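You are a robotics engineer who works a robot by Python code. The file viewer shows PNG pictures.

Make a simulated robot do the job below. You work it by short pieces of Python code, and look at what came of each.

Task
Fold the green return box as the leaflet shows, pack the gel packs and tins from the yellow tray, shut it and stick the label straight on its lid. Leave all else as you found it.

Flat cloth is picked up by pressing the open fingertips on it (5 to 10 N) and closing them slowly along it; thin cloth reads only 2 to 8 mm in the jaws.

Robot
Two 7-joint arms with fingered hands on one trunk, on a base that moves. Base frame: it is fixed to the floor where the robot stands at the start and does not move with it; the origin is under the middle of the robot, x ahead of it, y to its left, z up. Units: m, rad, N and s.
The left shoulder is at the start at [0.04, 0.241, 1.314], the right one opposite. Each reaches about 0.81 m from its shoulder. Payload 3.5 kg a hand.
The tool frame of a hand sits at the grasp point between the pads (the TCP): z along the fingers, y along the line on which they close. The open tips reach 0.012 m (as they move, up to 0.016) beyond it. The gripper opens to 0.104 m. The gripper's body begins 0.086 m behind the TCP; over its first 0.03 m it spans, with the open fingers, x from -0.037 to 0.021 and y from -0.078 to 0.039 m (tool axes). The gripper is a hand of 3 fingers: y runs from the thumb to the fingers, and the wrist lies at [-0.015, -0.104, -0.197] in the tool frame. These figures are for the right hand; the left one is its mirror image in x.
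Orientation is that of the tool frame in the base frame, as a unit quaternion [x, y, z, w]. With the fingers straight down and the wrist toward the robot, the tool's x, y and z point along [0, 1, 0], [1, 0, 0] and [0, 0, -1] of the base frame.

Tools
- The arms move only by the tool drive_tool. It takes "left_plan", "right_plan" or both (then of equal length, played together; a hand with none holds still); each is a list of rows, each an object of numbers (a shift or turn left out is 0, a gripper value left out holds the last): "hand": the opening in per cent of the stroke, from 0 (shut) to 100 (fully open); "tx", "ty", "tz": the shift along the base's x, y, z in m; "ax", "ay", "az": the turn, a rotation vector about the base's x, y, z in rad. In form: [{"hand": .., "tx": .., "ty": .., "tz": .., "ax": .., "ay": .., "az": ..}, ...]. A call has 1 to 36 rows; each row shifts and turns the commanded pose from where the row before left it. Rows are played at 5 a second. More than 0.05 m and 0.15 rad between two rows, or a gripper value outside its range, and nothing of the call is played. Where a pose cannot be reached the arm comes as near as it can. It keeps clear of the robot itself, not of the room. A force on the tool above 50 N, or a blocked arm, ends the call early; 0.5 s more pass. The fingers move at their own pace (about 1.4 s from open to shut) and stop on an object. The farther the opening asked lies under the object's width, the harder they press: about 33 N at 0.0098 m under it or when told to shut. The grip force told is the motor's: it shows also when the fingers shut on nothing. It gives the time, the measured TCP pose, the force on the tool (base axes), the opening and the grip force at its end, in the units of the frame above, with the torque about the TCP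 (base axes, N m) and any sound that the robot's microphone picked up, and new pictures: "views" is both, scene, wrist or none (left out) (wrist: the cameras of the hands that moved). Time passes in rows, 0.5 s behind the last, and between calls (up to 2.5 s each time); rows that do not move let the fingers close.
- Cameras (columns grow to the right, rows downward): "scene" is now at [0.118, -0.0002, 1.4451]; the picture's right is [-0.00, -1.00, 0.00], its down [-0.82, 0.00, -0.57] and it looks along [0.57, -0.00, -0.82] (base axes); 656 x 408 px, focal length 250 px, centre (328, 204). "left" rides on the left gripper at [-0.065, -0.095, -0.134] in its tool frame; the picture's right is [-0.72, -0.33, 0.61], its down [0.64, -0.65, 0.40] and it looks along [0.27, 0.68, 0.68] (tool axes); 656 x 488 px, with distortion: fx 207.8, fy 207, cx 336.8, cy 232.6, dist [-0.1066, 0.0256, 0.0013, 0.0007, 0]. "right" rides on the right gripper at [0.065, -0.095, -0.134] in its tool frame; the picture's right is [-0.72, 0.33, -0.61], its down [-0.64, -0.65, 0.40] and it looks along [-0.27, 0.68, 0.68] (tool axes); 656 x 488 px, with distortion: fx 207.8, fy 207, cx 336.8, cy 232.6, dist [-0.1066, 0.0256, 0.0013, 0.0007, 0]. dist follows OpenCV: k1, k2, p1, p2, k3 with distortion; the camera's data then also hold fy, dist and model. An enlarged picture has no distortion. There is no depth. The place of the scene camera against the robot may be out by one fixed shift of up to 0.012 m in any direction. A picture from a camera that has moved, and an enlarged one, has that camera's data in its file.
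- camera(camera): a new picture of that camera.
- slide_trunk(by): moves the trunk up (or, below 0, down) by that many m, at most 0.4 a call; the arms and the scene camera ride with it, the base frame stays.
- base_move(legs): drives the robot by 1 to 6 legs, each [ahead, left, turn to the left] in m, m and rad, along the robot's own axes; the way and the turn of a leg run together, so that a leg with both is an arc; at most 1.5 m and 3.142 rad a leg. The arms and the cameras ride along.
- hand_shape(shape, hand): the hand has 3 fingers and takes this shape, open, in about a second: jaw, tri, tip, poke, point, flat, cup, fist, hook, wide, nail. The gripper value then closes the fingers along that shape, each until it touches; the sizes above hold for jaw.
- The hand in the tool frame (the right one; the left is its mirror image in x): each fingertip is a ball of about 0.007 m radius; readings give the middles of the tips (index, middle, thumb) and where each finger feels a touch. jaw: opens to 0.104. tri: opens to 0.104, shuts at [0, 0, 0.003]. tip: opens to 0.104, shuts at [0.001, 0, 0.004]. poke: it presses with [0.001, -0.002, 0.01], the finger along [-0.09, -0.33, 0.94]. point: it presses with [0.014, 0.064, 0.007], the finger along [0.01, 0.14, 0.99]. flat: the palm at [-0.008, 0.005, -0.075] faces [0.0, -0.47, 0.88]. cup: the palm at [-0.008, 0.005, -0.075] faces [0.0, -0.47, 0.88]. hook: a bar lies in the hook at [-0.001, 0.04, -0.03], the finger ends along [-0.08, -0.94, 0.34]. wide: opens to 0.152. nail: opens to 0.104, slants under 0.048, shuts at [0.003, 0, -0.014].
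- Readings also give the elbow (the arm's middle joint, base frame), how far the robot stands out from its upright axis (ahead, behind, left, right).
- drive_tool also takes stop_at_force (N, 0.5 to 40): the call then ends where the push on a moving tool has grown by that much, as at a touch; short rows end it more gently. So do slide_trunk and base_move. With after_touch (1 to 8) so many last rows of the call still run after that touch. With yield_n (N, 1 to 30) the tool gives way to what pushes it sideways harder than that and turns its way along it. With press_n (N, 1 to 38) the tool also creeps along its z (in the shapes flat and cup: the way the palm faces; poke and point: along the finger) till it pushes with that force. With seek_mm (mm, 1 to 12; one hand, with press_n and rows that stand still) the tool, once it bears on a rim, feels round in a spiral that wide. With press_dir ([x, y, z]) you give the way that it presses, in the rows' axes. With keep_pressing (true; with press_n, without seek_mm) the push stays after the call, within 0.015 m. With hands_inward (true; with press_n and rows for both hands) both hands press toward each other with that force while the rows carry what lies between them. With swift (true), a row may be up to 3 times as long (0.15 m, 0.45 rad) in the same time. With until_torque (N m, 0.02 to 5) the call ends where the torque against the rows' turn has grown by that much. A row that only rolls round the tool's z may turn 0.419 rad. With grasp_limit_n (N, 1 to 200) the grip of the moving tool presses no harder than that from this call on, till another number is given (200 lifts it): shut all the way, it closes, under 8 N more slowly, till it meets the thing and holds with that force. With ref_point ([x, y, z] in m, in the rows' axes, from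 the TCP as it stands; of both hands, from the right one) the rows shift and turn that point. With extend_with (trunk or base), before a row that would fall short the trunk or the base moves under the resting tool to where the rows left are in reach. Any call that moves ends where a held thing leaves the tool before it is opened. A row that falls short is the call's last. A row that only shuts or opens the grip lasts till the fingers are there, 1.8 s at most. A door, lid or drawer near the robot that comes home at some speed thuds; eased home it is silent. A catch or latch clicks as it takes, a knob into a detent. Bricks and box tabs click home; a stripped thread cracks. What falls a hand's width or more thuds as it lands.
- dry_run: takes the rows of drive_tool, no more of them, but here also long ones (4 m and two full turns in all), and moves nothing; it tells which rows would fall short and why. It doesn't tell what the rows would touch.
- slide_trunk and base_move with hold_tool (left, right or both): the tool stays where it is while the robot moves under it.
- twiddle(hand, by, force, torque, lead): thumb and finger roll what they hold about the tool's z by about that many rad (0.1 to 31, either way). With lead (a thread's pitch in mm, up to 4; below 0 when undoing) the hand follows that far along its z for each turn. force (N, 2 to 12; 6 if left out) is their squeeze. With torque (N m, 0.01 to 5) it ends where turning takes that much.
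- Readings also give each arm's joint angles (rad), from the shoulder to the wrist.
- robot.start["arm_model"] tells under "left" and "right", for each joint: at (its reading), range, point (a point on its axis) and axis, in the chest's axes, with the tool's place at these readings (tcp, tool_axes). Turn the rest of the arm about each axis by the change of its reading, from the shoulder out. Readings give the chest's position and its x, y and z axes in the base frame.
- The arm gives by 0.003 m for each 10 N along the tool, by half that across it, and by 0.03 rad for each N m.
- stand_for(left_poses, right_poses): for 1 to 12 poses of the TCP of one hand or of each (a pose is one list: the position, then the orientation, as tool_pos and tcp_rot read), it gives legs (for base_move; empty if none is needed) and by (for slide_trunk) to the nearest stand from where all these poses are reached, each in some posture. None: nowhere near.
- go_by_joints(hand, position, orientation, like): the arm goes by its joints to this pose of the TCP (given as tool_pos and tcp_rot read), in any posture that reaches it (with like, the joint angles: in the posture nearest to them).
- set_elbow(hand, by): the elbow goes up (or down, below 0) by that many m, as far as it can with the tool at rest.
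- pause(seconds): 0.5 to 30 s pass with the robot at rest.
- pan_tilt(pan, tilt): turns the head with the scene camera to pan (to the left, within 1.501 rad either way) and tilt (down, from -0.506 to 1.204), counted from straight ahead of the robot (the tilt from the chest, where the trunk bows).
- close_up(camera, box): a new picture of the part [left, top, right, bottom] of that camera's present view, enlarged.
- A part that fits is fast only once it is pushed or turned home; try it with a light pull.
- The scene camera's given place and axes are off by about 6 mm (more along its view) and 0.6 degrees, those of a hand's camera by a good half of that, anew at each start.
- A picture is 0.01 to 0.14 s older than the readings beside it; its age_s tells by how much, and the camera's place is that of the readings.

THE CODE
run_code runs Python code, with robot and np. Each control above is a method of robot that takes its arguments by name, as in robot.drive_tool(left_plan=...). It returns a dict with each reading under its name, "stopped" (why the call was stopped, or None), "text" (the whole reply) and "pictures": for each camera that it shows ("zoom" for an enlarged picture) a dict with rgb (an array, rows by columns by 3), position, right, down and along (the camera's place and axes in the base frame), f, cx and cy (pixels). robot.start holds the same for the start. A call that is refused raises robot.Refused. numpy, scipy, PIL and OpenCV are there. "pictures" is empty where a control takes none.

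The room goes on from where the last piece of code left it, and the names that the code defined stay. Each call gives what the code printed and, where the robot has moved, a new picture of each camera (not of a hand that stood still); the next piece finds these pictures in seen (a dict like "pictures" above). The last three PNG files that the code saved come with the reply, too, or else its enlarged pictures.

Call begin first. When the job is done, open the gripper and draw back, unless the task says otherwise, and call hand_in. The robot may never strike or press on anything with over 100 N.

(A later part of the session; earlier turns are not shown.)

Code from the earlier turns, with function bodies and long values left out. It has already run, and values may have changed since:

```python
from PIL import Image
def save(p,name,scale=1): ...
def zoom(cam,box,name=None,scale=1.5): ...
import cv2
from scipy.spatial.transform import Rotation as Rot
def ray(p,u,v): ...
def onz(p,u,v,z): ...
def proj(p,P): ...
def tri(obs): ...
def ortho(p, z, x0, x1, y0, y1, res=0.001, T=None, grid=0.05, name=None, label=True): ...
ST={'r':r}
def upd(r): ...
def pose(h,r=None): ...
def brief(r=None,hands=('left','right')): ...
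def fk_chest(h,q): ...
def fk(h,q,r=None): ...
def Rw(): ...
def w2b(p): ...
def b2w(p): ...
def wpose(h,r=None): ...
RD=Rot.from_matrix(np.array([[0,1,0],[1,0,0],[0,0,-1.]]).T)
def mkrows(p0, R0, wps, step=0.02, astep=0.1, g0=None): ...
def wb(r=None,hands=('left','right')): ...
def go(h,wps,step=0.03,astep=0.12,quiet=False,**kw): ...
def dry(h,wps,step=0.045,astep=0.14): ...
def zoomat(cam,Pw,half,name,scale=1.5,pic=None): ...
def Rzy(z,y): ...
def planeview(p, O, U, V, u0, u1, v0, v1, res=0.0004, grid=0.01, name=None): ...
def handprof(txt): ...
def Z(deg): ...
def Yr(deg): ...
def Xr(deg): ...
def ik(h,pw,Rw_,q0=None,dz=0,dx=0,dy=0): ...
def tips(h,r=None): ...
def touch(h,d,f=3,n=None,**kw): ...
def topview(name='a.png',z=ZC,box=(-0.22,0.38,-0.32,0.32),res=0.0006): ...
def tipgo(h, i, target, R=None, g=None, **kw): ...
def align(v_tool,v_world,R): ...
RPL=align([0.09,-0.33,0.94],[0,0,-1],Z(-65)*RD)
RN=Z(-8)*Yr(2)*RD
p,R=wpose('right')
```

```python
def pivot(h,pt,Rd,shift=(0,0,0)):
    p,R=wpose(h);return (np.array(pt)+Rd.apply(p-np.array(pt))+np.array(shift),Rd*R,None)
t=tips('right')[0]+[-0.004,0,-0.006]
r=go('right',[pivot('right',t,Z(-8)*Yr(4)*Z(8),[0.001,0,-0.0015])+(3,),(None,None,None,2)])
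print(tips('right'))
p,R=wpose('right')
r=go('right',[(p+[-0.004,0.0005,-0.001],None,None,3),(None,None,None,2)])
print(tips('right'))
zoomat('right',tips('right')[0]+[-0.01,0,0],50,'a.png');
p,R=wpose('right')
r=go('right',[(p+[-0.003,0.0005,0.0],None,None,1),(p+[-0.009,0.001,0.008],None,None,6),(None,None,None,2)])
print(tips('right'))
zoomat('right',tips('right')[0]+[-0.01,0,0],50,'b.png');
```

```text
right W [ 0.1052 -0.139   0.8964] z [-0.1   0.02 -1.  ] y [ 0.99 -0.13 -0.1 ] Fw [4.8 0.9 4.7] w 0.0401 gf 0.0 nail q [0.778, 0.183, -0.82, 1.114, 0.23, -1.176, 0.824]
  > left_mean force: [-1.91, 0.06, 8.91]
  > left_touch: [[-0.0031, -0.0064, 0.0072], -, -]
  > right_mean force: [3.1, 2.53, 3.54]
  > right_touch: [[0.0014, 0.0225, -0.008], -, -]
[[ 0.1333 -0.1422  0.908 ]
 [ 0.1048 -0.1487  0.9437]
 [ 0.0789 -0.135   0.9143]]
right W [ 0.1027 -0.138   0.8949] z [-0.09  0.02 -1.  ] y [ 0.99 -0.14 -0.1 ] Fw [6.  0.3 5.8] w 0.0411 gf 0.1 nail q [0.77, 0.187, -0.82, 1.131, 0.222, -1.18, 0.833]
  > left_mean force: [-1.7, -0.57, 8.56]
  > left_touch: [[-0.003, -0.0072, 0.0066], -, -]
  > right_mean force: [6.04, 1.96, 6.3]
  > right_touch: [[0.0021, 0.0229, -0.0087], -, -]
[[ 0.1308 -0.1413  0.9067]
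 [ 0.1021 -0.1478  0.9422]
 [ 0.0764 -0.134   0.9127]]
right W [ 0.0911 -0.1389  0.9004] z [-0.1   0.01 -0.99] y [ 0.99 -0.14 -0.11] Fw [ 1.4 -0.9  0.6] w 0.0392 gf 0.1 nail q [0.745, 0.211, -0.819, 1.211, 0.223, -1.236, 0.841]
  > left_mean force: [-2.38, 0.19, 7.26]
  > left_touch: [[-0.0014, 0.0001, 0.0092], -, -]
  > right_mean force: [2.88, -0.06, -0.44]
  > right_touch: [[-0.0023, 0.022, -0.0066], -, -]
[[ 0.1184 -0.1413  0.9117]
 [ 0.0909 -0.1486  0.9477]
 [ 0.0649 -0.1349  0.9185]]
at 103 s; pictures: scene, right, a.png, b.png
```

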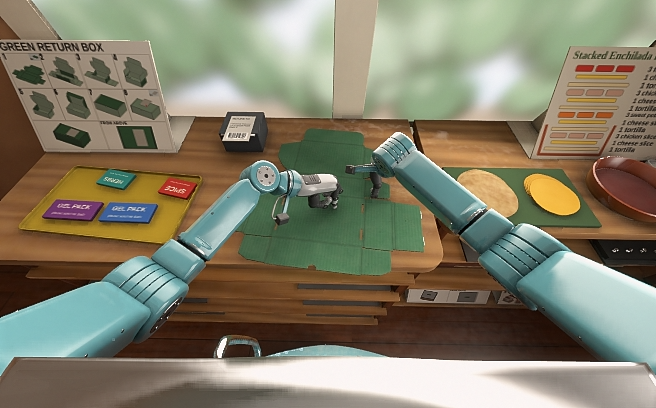

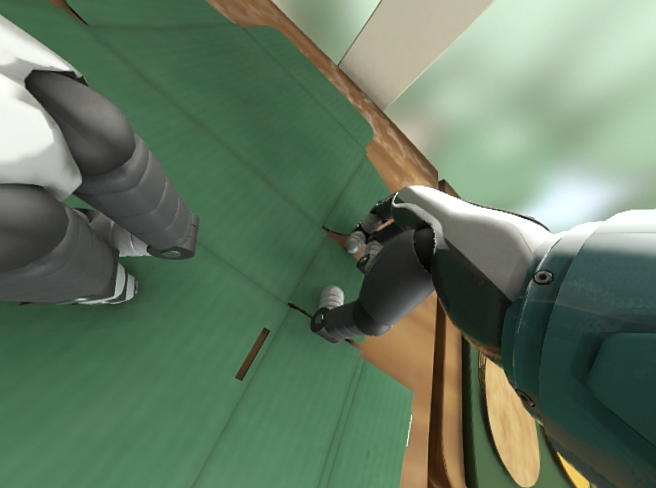

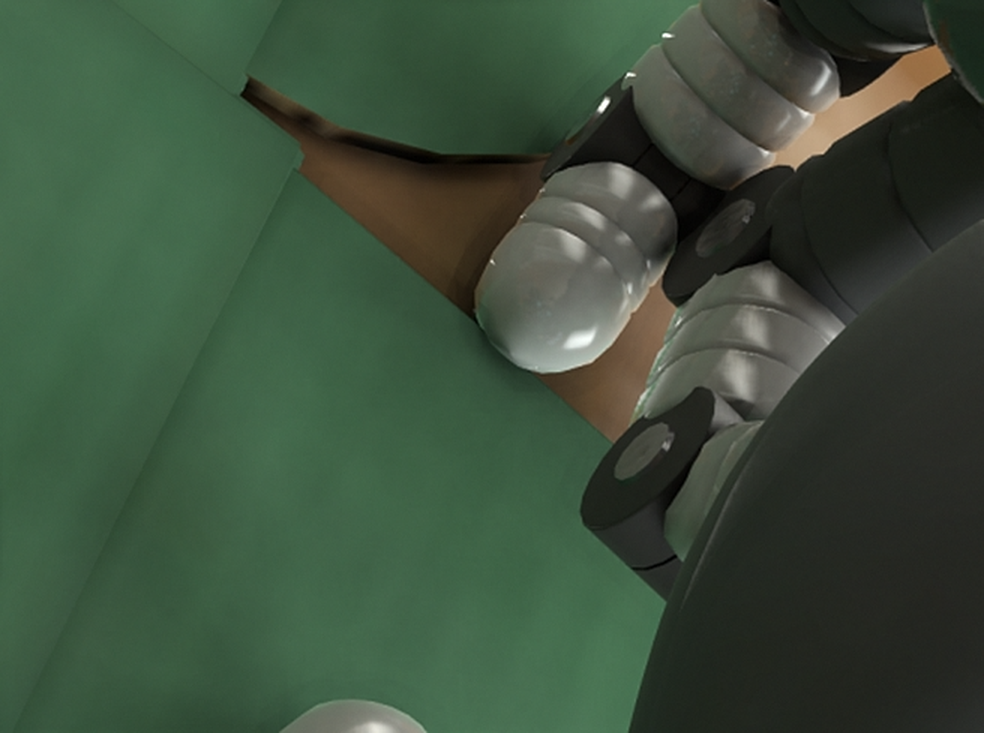

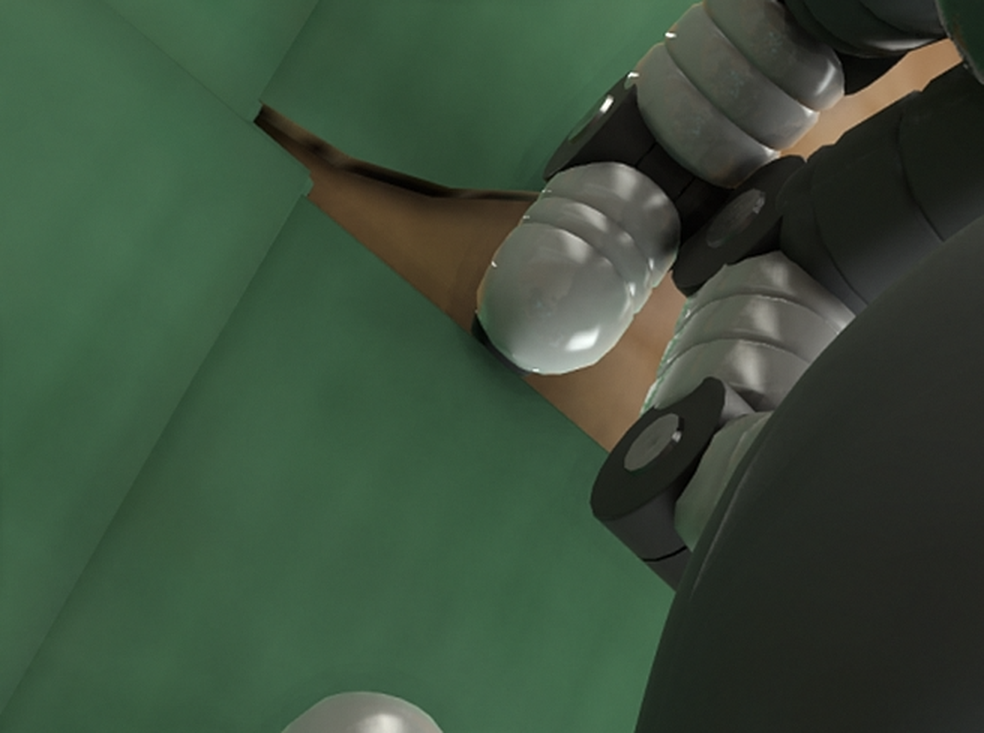

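```python
p,R=wpose('right')
r=go('right',[(p+[-0.004,0.003,0.016],None,None,8),(None,None,None,2)])
print(tips('right'))
zoomat('right',tips('right')[0]+[-0.02,0,0],90,'b.png');
zoomat('scene',tips('right')[0]+[-0.02,0,0],60,'a.png');
```

```text
right W [ 0.0873 -0.1358  0.9165] z [-0.1   0.01 -0.99] y [ 0.99 -0.14 -0.1 ] Fw [ 1.   0.2 -0.3] w 0.0401 gf 0.1 nail q [0.747, 0.22, -0.812, 1.278, 0.225, -1.293, 0.848]
  > left_mean force: [-3.13, 1.16, 7.92]
  > left_touch: [[-0.0015, 0.0061, 0.011], -, -]
  > right_mean force: [0.14, 0.24, -0.28]
[[ 0.1147 -0.1381  0.9278]
 [ 0.0871 -0.1454  0.9639]
 [ 0.0611 -0.1317  0.9346]]
at 105 s; pictures: scene, right, b.png, a.png
```

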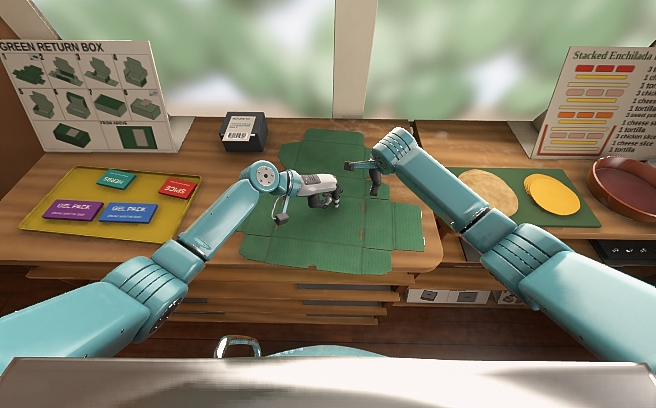

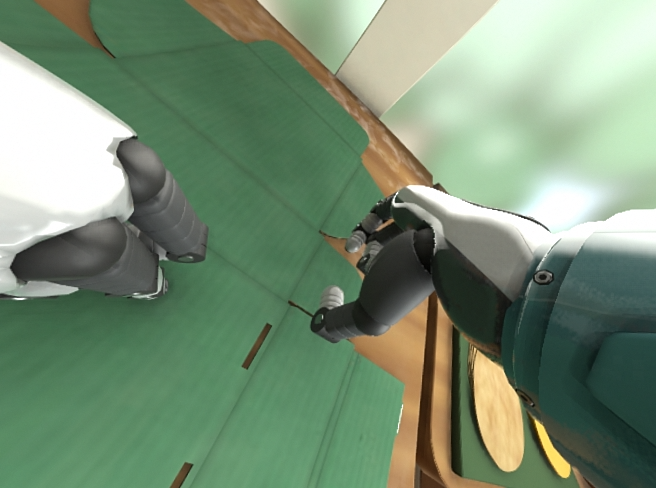

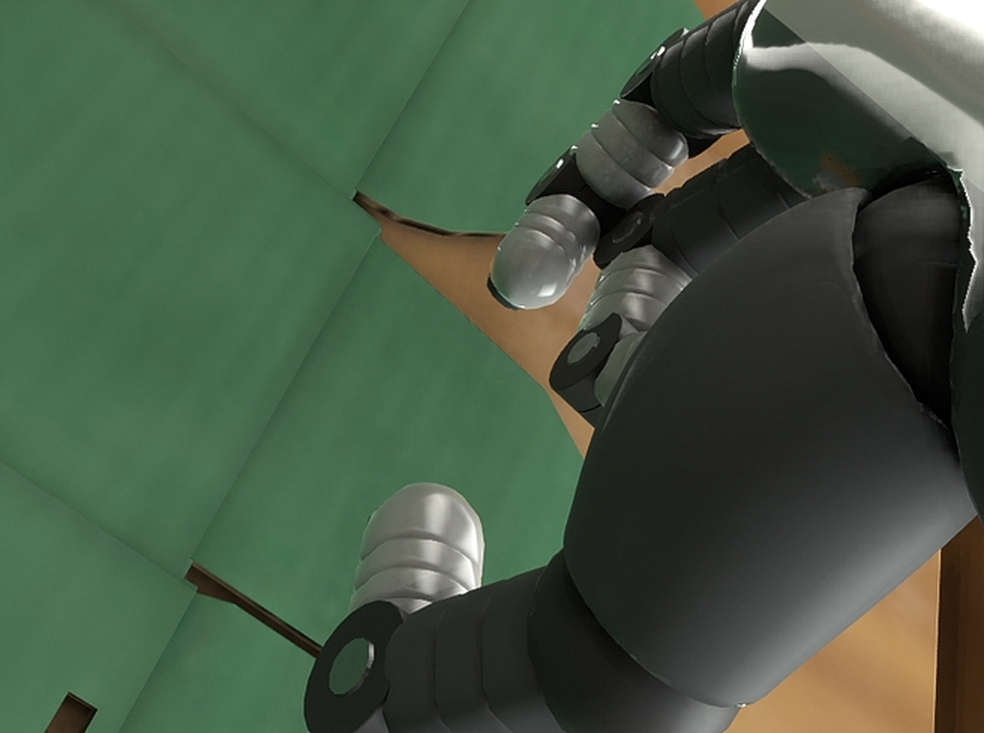

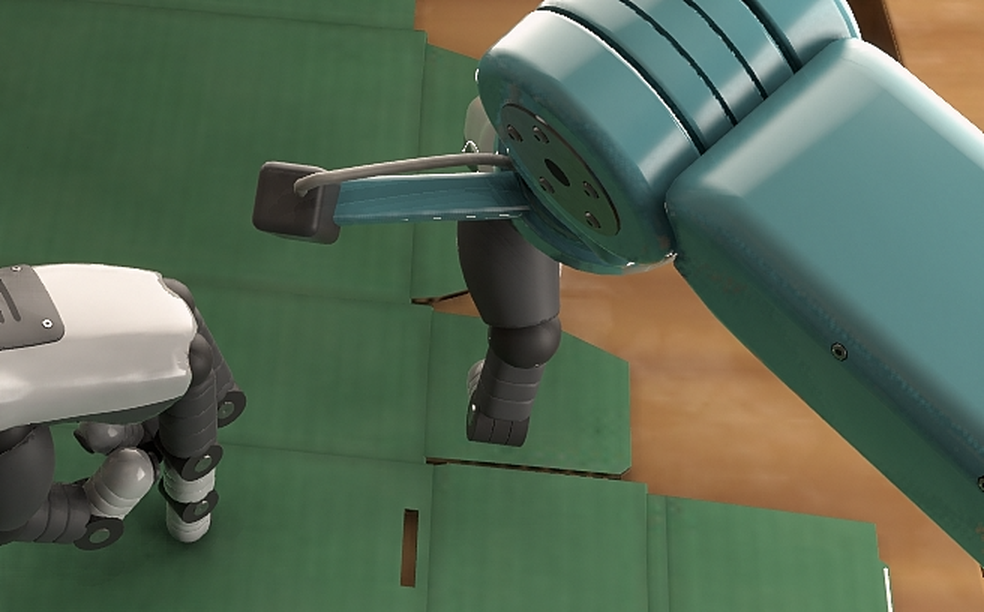

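```python
def go2(wl,wr,step=0.03,astep=0.12,quiet=False,**kw):
    pl,Rl=wpose('left');pr,Rr=wpose('right');L=[];Rr_=[]
    assert len(wl)==len(wr)
    for a,b in zip(wl,wr):
        ra=mkrows(pl,Rl,[a],step,astep);rb=mkrows(pr,Rr,[b],step,astep);n=max(len(ra),len(rb))
        L+=mkrows(pl,Rl,[tuple(a[:3])+(n,)]);Rr_+=mkrows(pr,Rr,[tuple(b[:3])+(n,)])
        if a[0] is not None: pl=np.array(a[0],float)
        if a[1] is not None: Rl=a[1]
        if b[0] is not None: pr=np.array(b[0],float)
        if b[1] is not None: Rr=b[1]
    for i in range(0,len(L),36):
        r=upd(robot.drive_tool(left_plan=L[i:i+36],right_plan=Rr_[i:i+36],**kw))
        if r['stopped'] or 'out of reach' in r['text']: break
    if not quiet or r['stopped'] or 'out of reach' in r['text']: wb(r)
    return r
# panel model: flat coordinates, parent, hinge point, hinge axis (positive = folding up/inward)
def mir(P): return [(x,-y) for x,y in P]
PAN={'base':(None,None,None,[(-.074,-.115),(.074,-.115),(.074,.115),(-.074,.115)]),
'F':('base',(-.074,0),(0,1,0),[(-.074,-.113),(-.074,.113),(-.1455,.113),(-.1455,.011),(-.135,0),(-.1455,-.011),(-.1455,-.113)]),
'B':('base',(.074,0),(0,-1,0),[(.074,-.113),(.143,-.113),(.143,.113),(.074,.113)]),
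'lid':('B',(.143,0),(0,-1,0),[(.143,-.105),(.287,-.105),(.287,.105),(.143,.105)]),
'tuck':('lid',(.287,0),(0,-1,0),[(.287,-.0995),(.339,-.0995),(.351,-.087),(.351,.087),(.339,.0995),(.287,.0995)])}
for s,n in((1,'L'),(-1,'R')):
    f=(lambda P:P) if s==1 else mir
    PAN['eF'+n]=('F',(0,s*.113),(s,0,0),f([(-.0765,.113),(-.0765,.183),(-.128,.183),(-.140,.158),(-.143,.113)]))
    PAN['eB'+n]=('B',(0,s*.113),(s,0,0),f([(.0765,.113),(.0765,.183),(.126,.183),(.138,.158),(.141,.113)]))
    PAN['S'+n]=('base',(0,s*.115),(s,0,0),f([(-.075,.115),(.075,.115),(.075,.187),(-.075,.187)]))
    PAN['sp'+n]=('S'+n,(0,s*.187),(s,0,0),f([(-.071,.187),(.071,.187),(.071,.194),(-.071,.194)]))
    PAN['I'+n]=('sp'+n,(0,s*.194),(s,0,0),f([(-.071,.194),(.071,.194),(.068,.263),(-.068,.263)]))
    PAN['d'+n]=('lid',(0,s*.105),(s,0,0),f([(.145,.105),(.151,.125),(.173,.146),(.208,.166),(.258,.166),(.279,.105)]))
BX=dict(x=-0.01,y=0.008,yaw=-6.0,z=0.902)
ANG={k:0. for k in PAN if k!='base'}
def ptf(name,ang=None,bx=None):
    ang=ang or ANG;bx=bx or BX
    par,hp,ax,_=PAN[name]
    if par is None: return Z(bx['yaw']).as_matrix(),np.array([bx['x'],bx['y'],bx['z']])
    Rp,tp=ptf(par,ang,bx);Rh=Rot.from_rotvec(np.array(ax,float)*np.radians(ang[name])).as_matrix();h=np.array([hp[0],hp[1],0.])
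    return Rp@Rh,Rp@(h-Rh@h)+tp
def ppt(name,xy,ang=None,bx=None):
    R_,t=ptf(name,ang,bx);xy=np.atleast_2d(np.array(xy,float))
    if xy.shape[1]==2: xy=np.c_[xy,np.zeros(len(xy))]
    o=xy@R_.T+t;return o[0] if len(o)==1 else o
def overlay(p,name='a.png',scale=2,ang=None,bx=None,only=None):
    im=cv2.resize(np.ascontiguousarray(p['rgb']),None,fx=scale,fy=scale,interpolation=cv2.INTER_CUBIC)
    for k in (only or PAN):
        P=ppt(k,PAN[k][3],ang,bx);Q=np.concatenate([np.linspace(P[i],P[(i+1)%len(P)],6) for i in range(len(P))])
        Pb=w2b(Q)
        if ((Pb-p['position'])@p['along']).min()<0.02: continue
        uv=proj(p,Pb)*scale
        cv2.polylines(im,[np.round(uv*16).astype(np.int32)],True,(255,60,255),1,cv2.LINE_AA,4)
    if name: Image.fromarray(im).save(name)
    return im
def boxzoom(cam='scene',pad=12,names=None,extra=None):
    p=robot.camera(camera=cam)['pictures'][cam]
    P=np.concatenate([ppt(k,PAN[k][3]) for k in (names or PAN)])
    uv=proj(p,w2b(P));H,W=p['rgb'].shape[:2]
    l,t=np.maximum(uv.min(0)-pad,0);r_,b=np.minimum(uv.max(0)+pad,[W,H])
    return zoom(cam,[l,t,r_,b])
pl,_=wpose('left');pr,_=wpose('right')
go2([(pl+[0,0,0.04],None,None),([-0.08,0.25,1.02],Z(-40)*RD,None)],[(pr+[0,0,0.04],None,None),([-0.08,-0.25,1.02],Z(40)*RD,None)])
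upd(robot.hand_shape(shape='flat',hand='left'));upd(robot.hand_shape(shape='flat',hand='right'))
zz=boxzoom();overlay(zz);
```

```text
left W [-0.0801  0.2527  1.0164] z [-0. -0. -1.] y [ 0.77 -0.64 -0.  ] Fw [-0.1 -0.2  0.5] w 0.0001 gf 0.1 poke q [0.169, 0.944, -0.241, 2.14, 1.058, -1.185, -0.099]
right W [-0.0834 -0.2493  1.0208] z [ 0.  0. -1.] y [0.77 0.64 0.  ] Fw [ 0.2 -0.8  0.3] w 0.0404 gf 0.0 nail q [0.386, 1.1, -0.585, 2.208, 1.0, -1.037, 0.157]
at 110 s; pictures: scene, right, left, a.png
```

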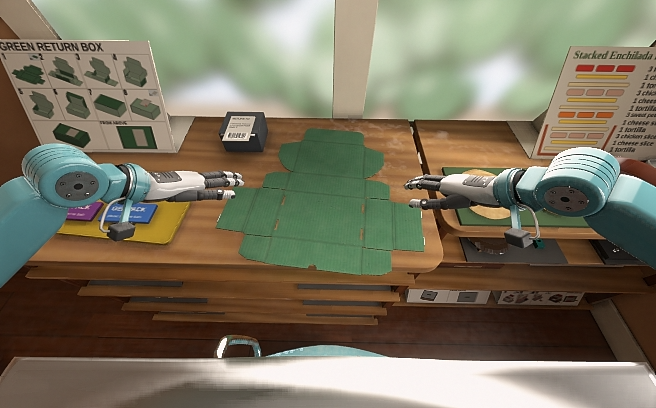

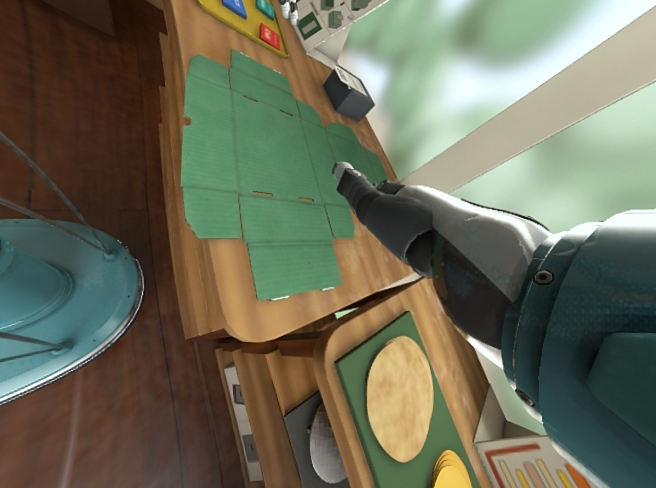

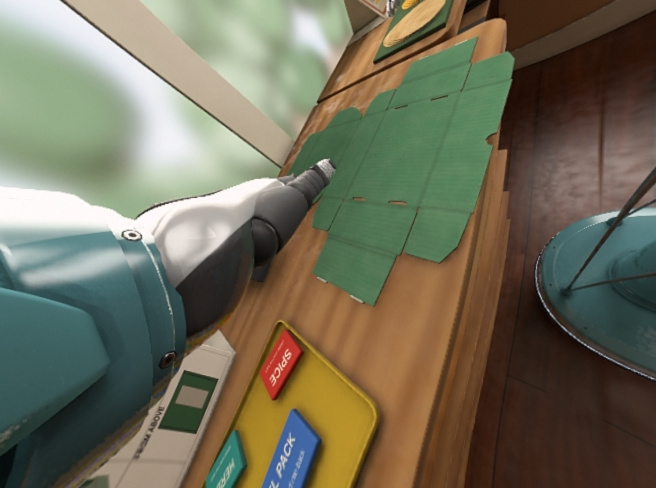

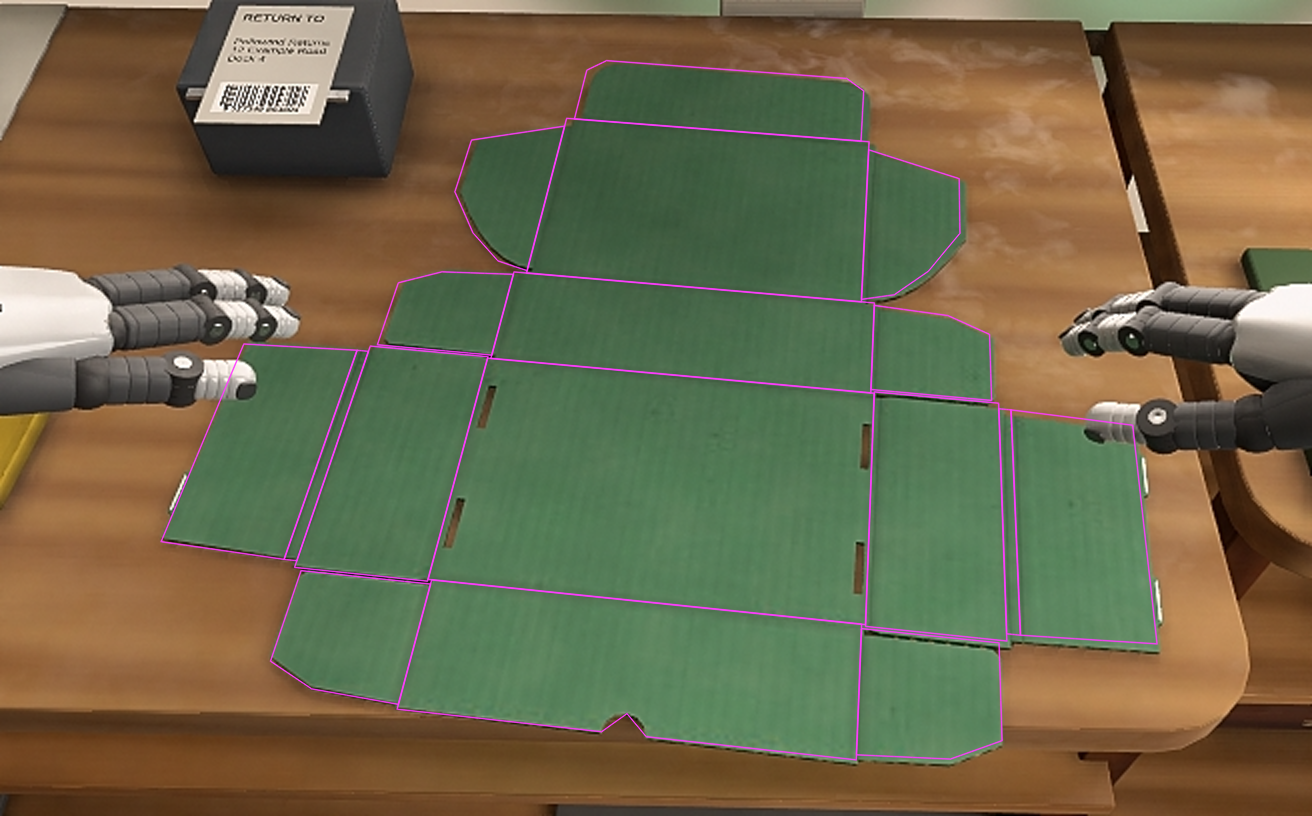

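```python
BX.update(x=-0.011,y=0.007,yaw=-6.6)
def tipwp(h,i,target,R,g=None,n=None):
    o=(np.array(target,float)-R.apply(np.array(ST['r'][h+'_fingertips'][i])),R,g)
    return o if n is None else o+(n,)
print(ST['r']['left_fingertips'],ST['r']['right_fingertips'])
RFL=Z(-35)*RD;RFR=Z(35)*RD
a=ppt('base',[0.045,0.14]);b=ppt('base',[0.045,-0.14])
go2([tipwp('left',1,a+[0,0,0.05],RFL),tipwp('left',1,a+[0,0,0.011],RFL)],[tipwp('right',1,b+[0,0,0.05],RFR),tipwp('right',1,b+[0,0,0.011],RFR)],quiet=True)
go2([(None,None,None,12)],[(None,None,None,12)],press_n=3,press_dir=[0,0,-1])
print(tips('left'),tips('right'))
BX2=dict(x=-0.048,y=0.015,yaw=-1,z=0.902)
da=ppt('base',[0.045,0.14],bx=BX2)-a;db=ppt('base',[0.045,-0.14],bx=BX2)-b
pl,_=wpose('left');pr,_=wpose('right')
go2([(pl+da,None,None,14),(None,None,None,2)],[(pr+db,None,None,14),(None,None,None,2)],press_n=3,press_dir=[0,0,-1])
print(tips('left'),tips('right'))
zz=boxzoom();overlay(zz,bx=BX2);
```

```text
[[-0.0109, 0.0966, -0.0235], [0.0114, 0.1053, -0.0187], [-0.0414, 0.0562, -0.0466]] [[0.011, 0.0934, -0.0215], [-0.011, 0.0991, -0.0116], [0.0511, 0.0514, -0.0469]]
left W [-0.0426  0.191   0.8883] z [ 0.01  0.   -1.  ] y [ 0.82 -0.57  0.01] Fw [-0.8  0.8  2.1] w 0.0 gf 0.1 flat q [0.22, 0.621, -0.501, 1.794, 0.682, -0.977, -0.099]
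right W [-0.0685 -0.1839  0.8882] z [-0.  0. -1.] y [0.81 0.58 0.  ] Fw [-1.5  0.3  1.7] w 0.0963 gf 0.1 flat q [0.304, 0.735, -0.773, 1.908, 0.562, -0.918, 0.23]
  > left_mean force: [-0.39, 0.2, 1.54]
  > left_touch: [-, [0.0112, 0.1074, -0.0154], -]
  > right_mean force: [0.0, 0.04, 0.18]
  > right_touch: [-, [-0.0108, 0.106, -0.0146], -]
[[ 0.03    0.1266  0.9124]
 [ 0.0511  0.1389  0.9087]
 [-0.0202  0.1255  0.9357]] [[ 0.0039 -0.1204  0.9115]
 [ 0.0252 -0.1308  0.9094]
 [-0.0455 -0.1179  0.9363]]
left W [-0.0917  0.2041  0.8876] z [ 0.01 -0.   -1.  ] y [ 0.82 -0.57  0.01] Fw [ 1.  -0.9  4.2] w 0.0 gf 0.1 flat q [0.044, 0.723, -0.449, 1.963, 0.658, -0.935, -0.042]
right W [-0.0912 -0.1727  0.8882] z [ 0.    0.01 -1.  ] y [0.82 0.58 0.01] Fw [0.9 0.6 4.4] w 0.0963 gf 0.1 flat q [0.237, 0.735, -0.77, 1.986, 0.478, -0.934, 0.291]
  > left_mean force: [1.6, 0.13, 3.76]
  > left_touch: [-, [0.0103, 0.1061, -0.0138], -]
  > right_mean force: [1.06, 0.12, 3.43]
  > right_touch: [-, [-0.0098, 0.1059, -0.0135], -]
[[-0.0192  0.1396  0.9121]
 [ 0.0006  0.1511  0.9079]
 [-0.0695  0.1386  0.9351]] [[-0.0187 -0.1096  0.9123]
 [ 0.0016 -0.1198  0.9083]
 [-0.0683 -0.107   0.9368]]
at 118 s; pictures: scene, right, left, a.png
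```

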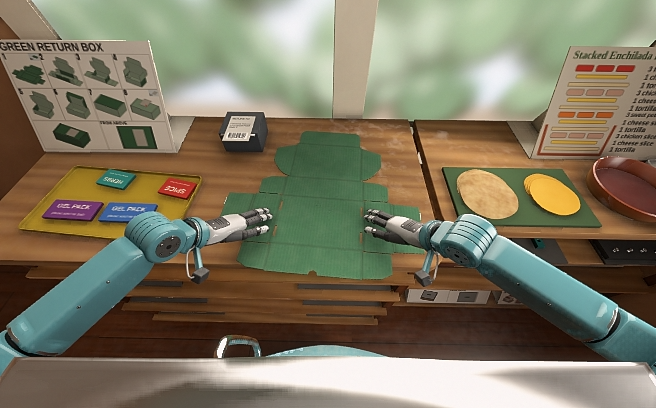

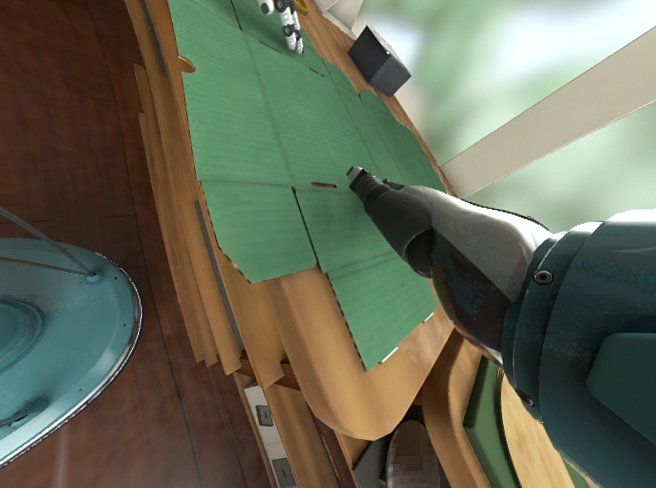

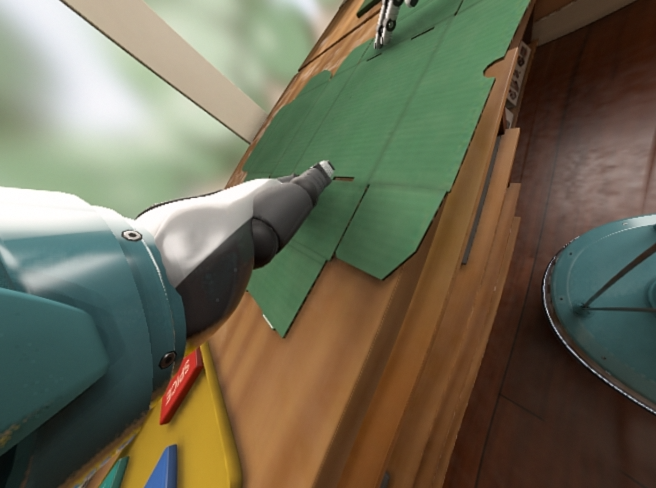

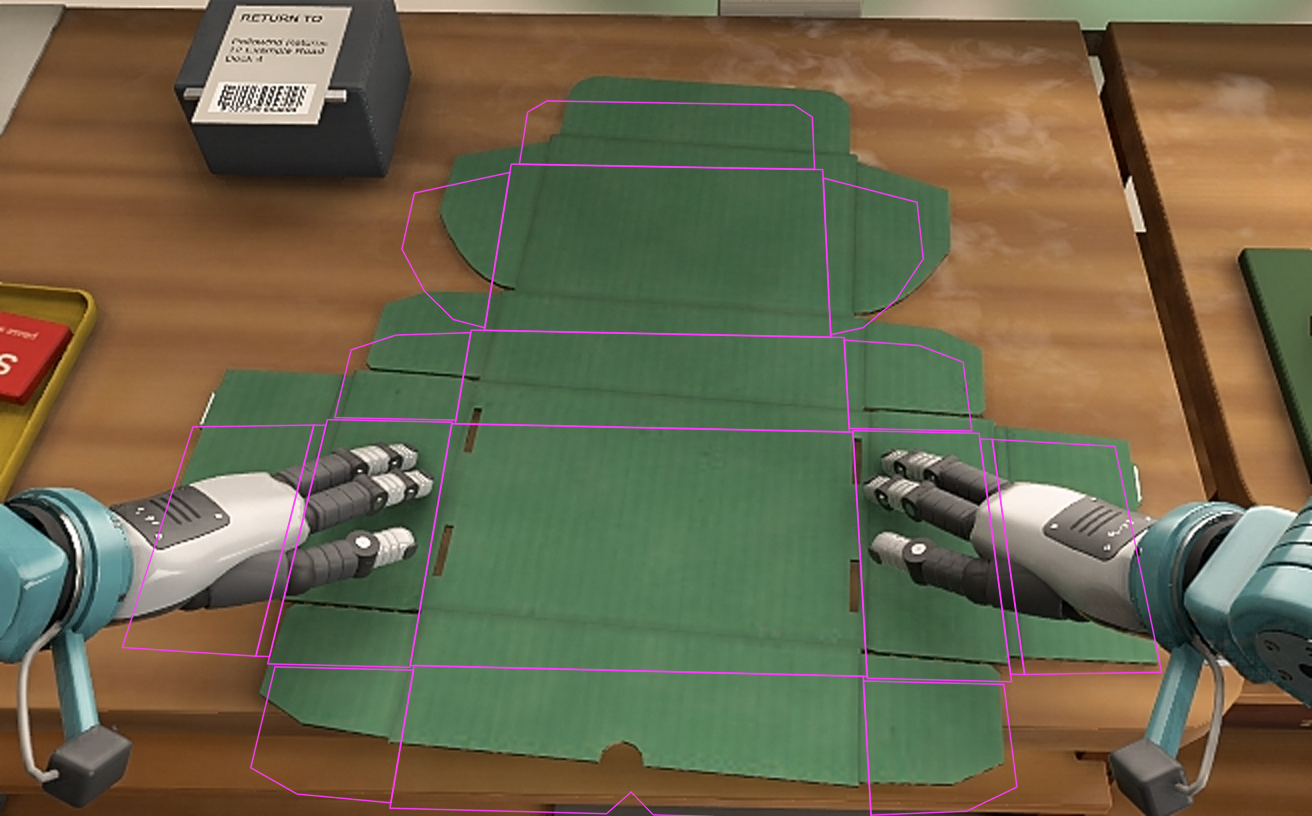

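```python
BX.update(x=-0.024,y=0.009,yaw=-5.3)
RFL=Z(-45)*Yr(12)*RD;RFR=Z(45)*Yr(12)*RD
a=ppt('base',[0.088,0.22]);b=ppt('base',[0.088,-0.22])
pl,_=wpose('left');pr,_=wpose('right')
go2([(pl+[0,0,0.03],None,None),tipwp('left',1,a+[0,0,0.035],RFL),tipwp('left',1,a+[0,0,0.009],RFL)],[(pr+[0,0,0.03],None,None),tipwp('right',1,b+[0,0,0.035],RFR),tipwp('right',1,b+[0,0,0.009],RFR)],quiet=True)
print(tips('left'),tips('right'))
touch('left',[0,0,-0.012],f=1.5,n=10);touch('right',[0,0,-0.012],f=1.5,n=10)
zz=boxzoom();overlay(zz);
```

```text
[[0.065  0.2103 0.9142]
 [0.0862 0.2203 0.9078]
 [0.0201 0.2133 0.9465]] [[ 0.0214 -0.2115  0.913 ]
 [ 0.0422 -0.22    0.9064]
 [-0.0234 -0.213   0.9455]]
STOPPED: stopped in row 5 (left hand): the force on the tool changed by as much as was asked; the commanded pose now lies on the row's line, as far along as the tool got
left W [0.0001 0.288  0.91  ] z [-0.16  0.15 -0.98] y [ 0.69 -0.69 -0.22] Fw [ 0.6 -0.9  0.5] w 0.0 gf 0.2 flat q [0.546, 0.696, -0.552, 1.443, 1.023, -1.218, -0.499]
  > left_touch: [-, [0.0108, 0.1074, -0.0137], -]
  > stopped in row 5 (left hand): the force on the tool changed by as much as was asked; the commanded pose now lies on the row's line, as far along as the tool got
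 tips [[0.0628, 0.2102, 0.912], [0.0847, 0.2194, 0.9068], [0.0178, 0.2134, 0.9439]]
STOPPED: stopped in row 5 (right hand): the force on the tool changed by as much as was asked; the commanded pose now lies on the row's line, as far along as the tool got
right W [-0.0401 -0.2886  0.9097] z [-0.15 -0.15 -0.98] y [ 0.69  0.69 -0.21] Fw [-0.3  0.8  0.5] w 0.0963 gf 0.1 flat q [0.527, 0.873, -0.771, 1.695, 1.044, -1.077, -0.241]
  > left_touch: [-, [0.0111, 0.1072, -0.0138], -]
  > right_touch: [-, [-0.0114, 0.1076, -0.0137], -]
  > stopped in row 5 (right hand): the force on the tool changed by as much as was asked; the commanded pose now lies on the row's line, as far along as the tool got
 tips [[0.0223, -0.2117, 0.912], [0.0443, -0.2193, 0.906], [-0.0227, -0.2131, 0.9443]]
at 123 s; pictures: scene, right, left, a.png
```

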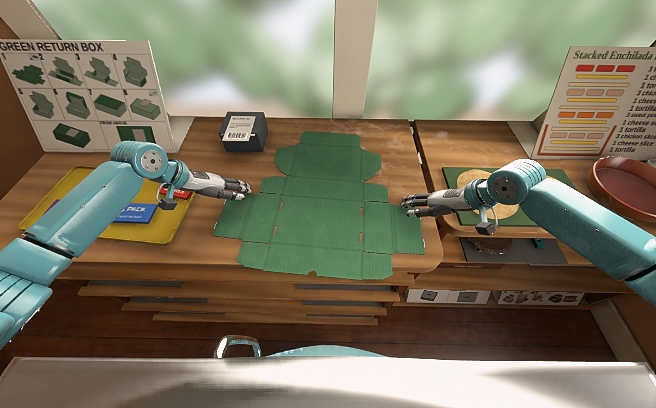

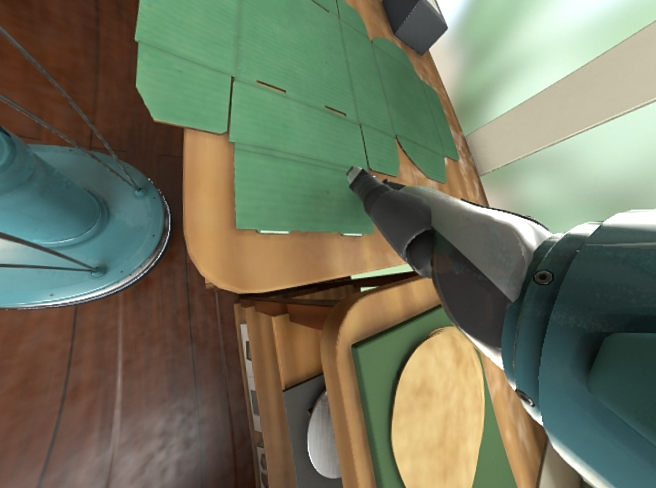

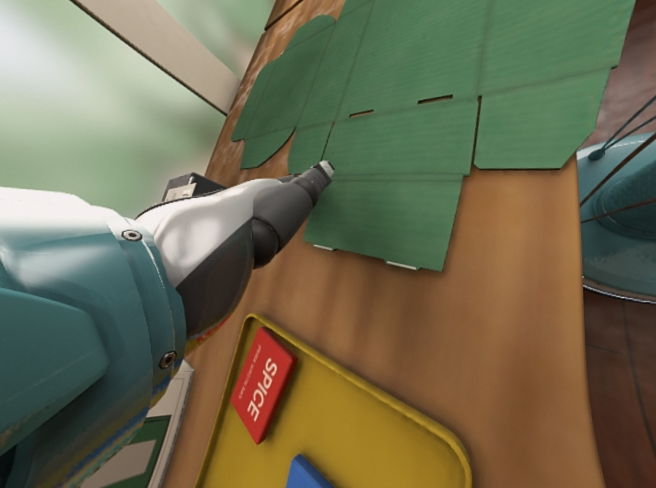

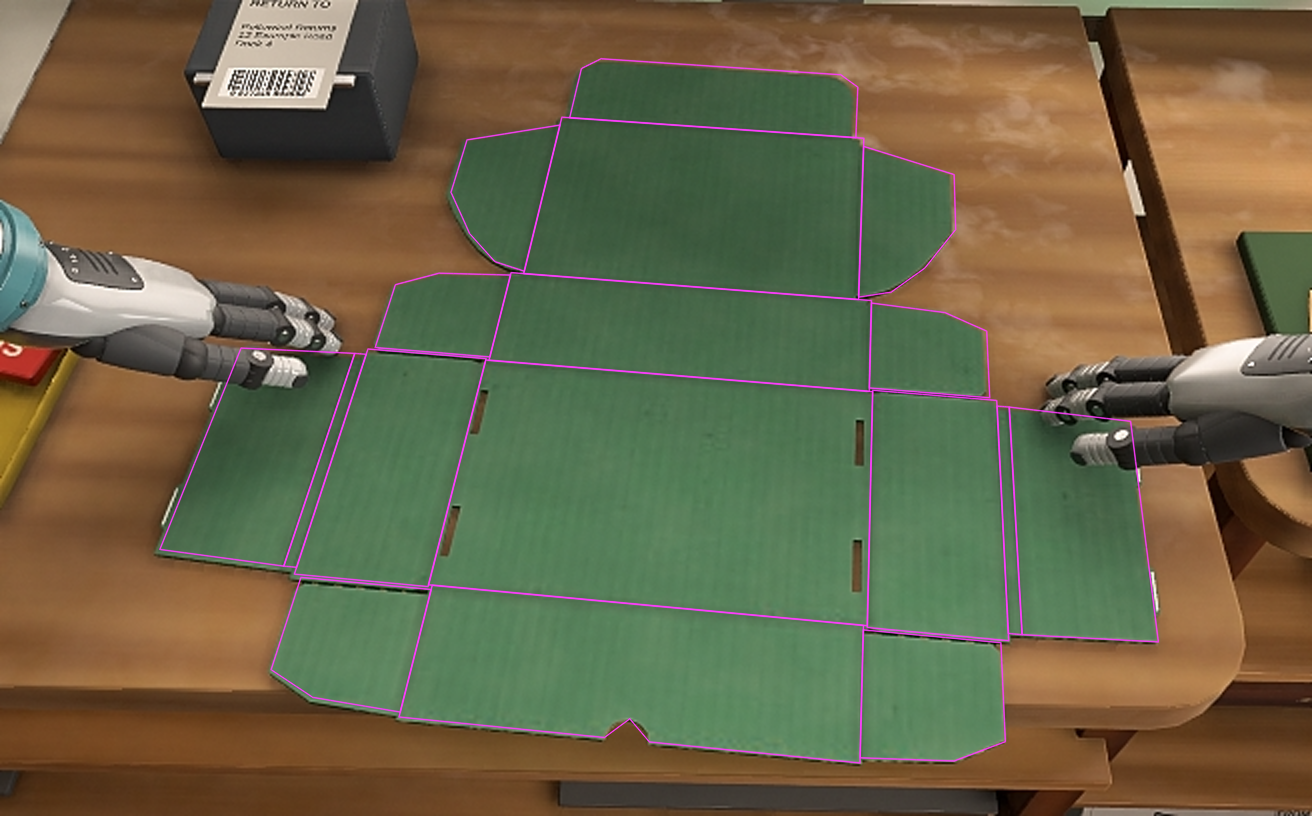

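```python
pl,_=wpose('left');pr,_=wpose('right')
tl=tips('left')[1];tr=tips('right')[1]
go2([(pl+[0.014-tl[0],0.003,0],None,None,20),(None,None,None,2)],[(pr+[0.006-tr[0],0.003,0],None,None,20),(None,None,None,2)])
print(tips('left'),tips('right'))
BX.update(x=-0.065,y=0.01,yaw=-1)
zz=boxzoom();overlay(zz);
```

```text
left W [-0.0692  0.2903  0.9101] z [-0.15  0.15 -0.98] y [ 0.69 -0.69 -0.21] Fw [ 0.1 -0.4  1. ] w 0.0 gf 0.0 flat q [0.309, 0.859, -0.487, 1.752, 1.026, -1.169, -0.367]
right W [-0.0791 -0.2866  0.9102] z [-0.15 -0.15 -0.98] y [ 0.69  0.69 -0.21] Fw [-0.  -0.3  1.2] w 0.0963 gf 0.1 flat q [0.428, 0.958, -0.759, 1.852, 1.002, -1.045, -0.145]
  > left_mean force: [0.04, 0.02, 0.61]
  > right_mean force: [0.33, -0.09, 1.01]
  > right_touch: [-, [-0.0101, 0.106, -0.0127], -]
[[-0.0062  0.2126  0.9126]
 [ 0.0146  0.2213  0.9069]
 [-0.0514  0.2158  0.9445]] [[-0.0167 -0.2097  0.9127]
 [ 0.0041 -0.2187  0.9056]
 [-0.0617 -0.2112  0.9449]]
at 128 s; pictures: scene, right, left, a.png
```

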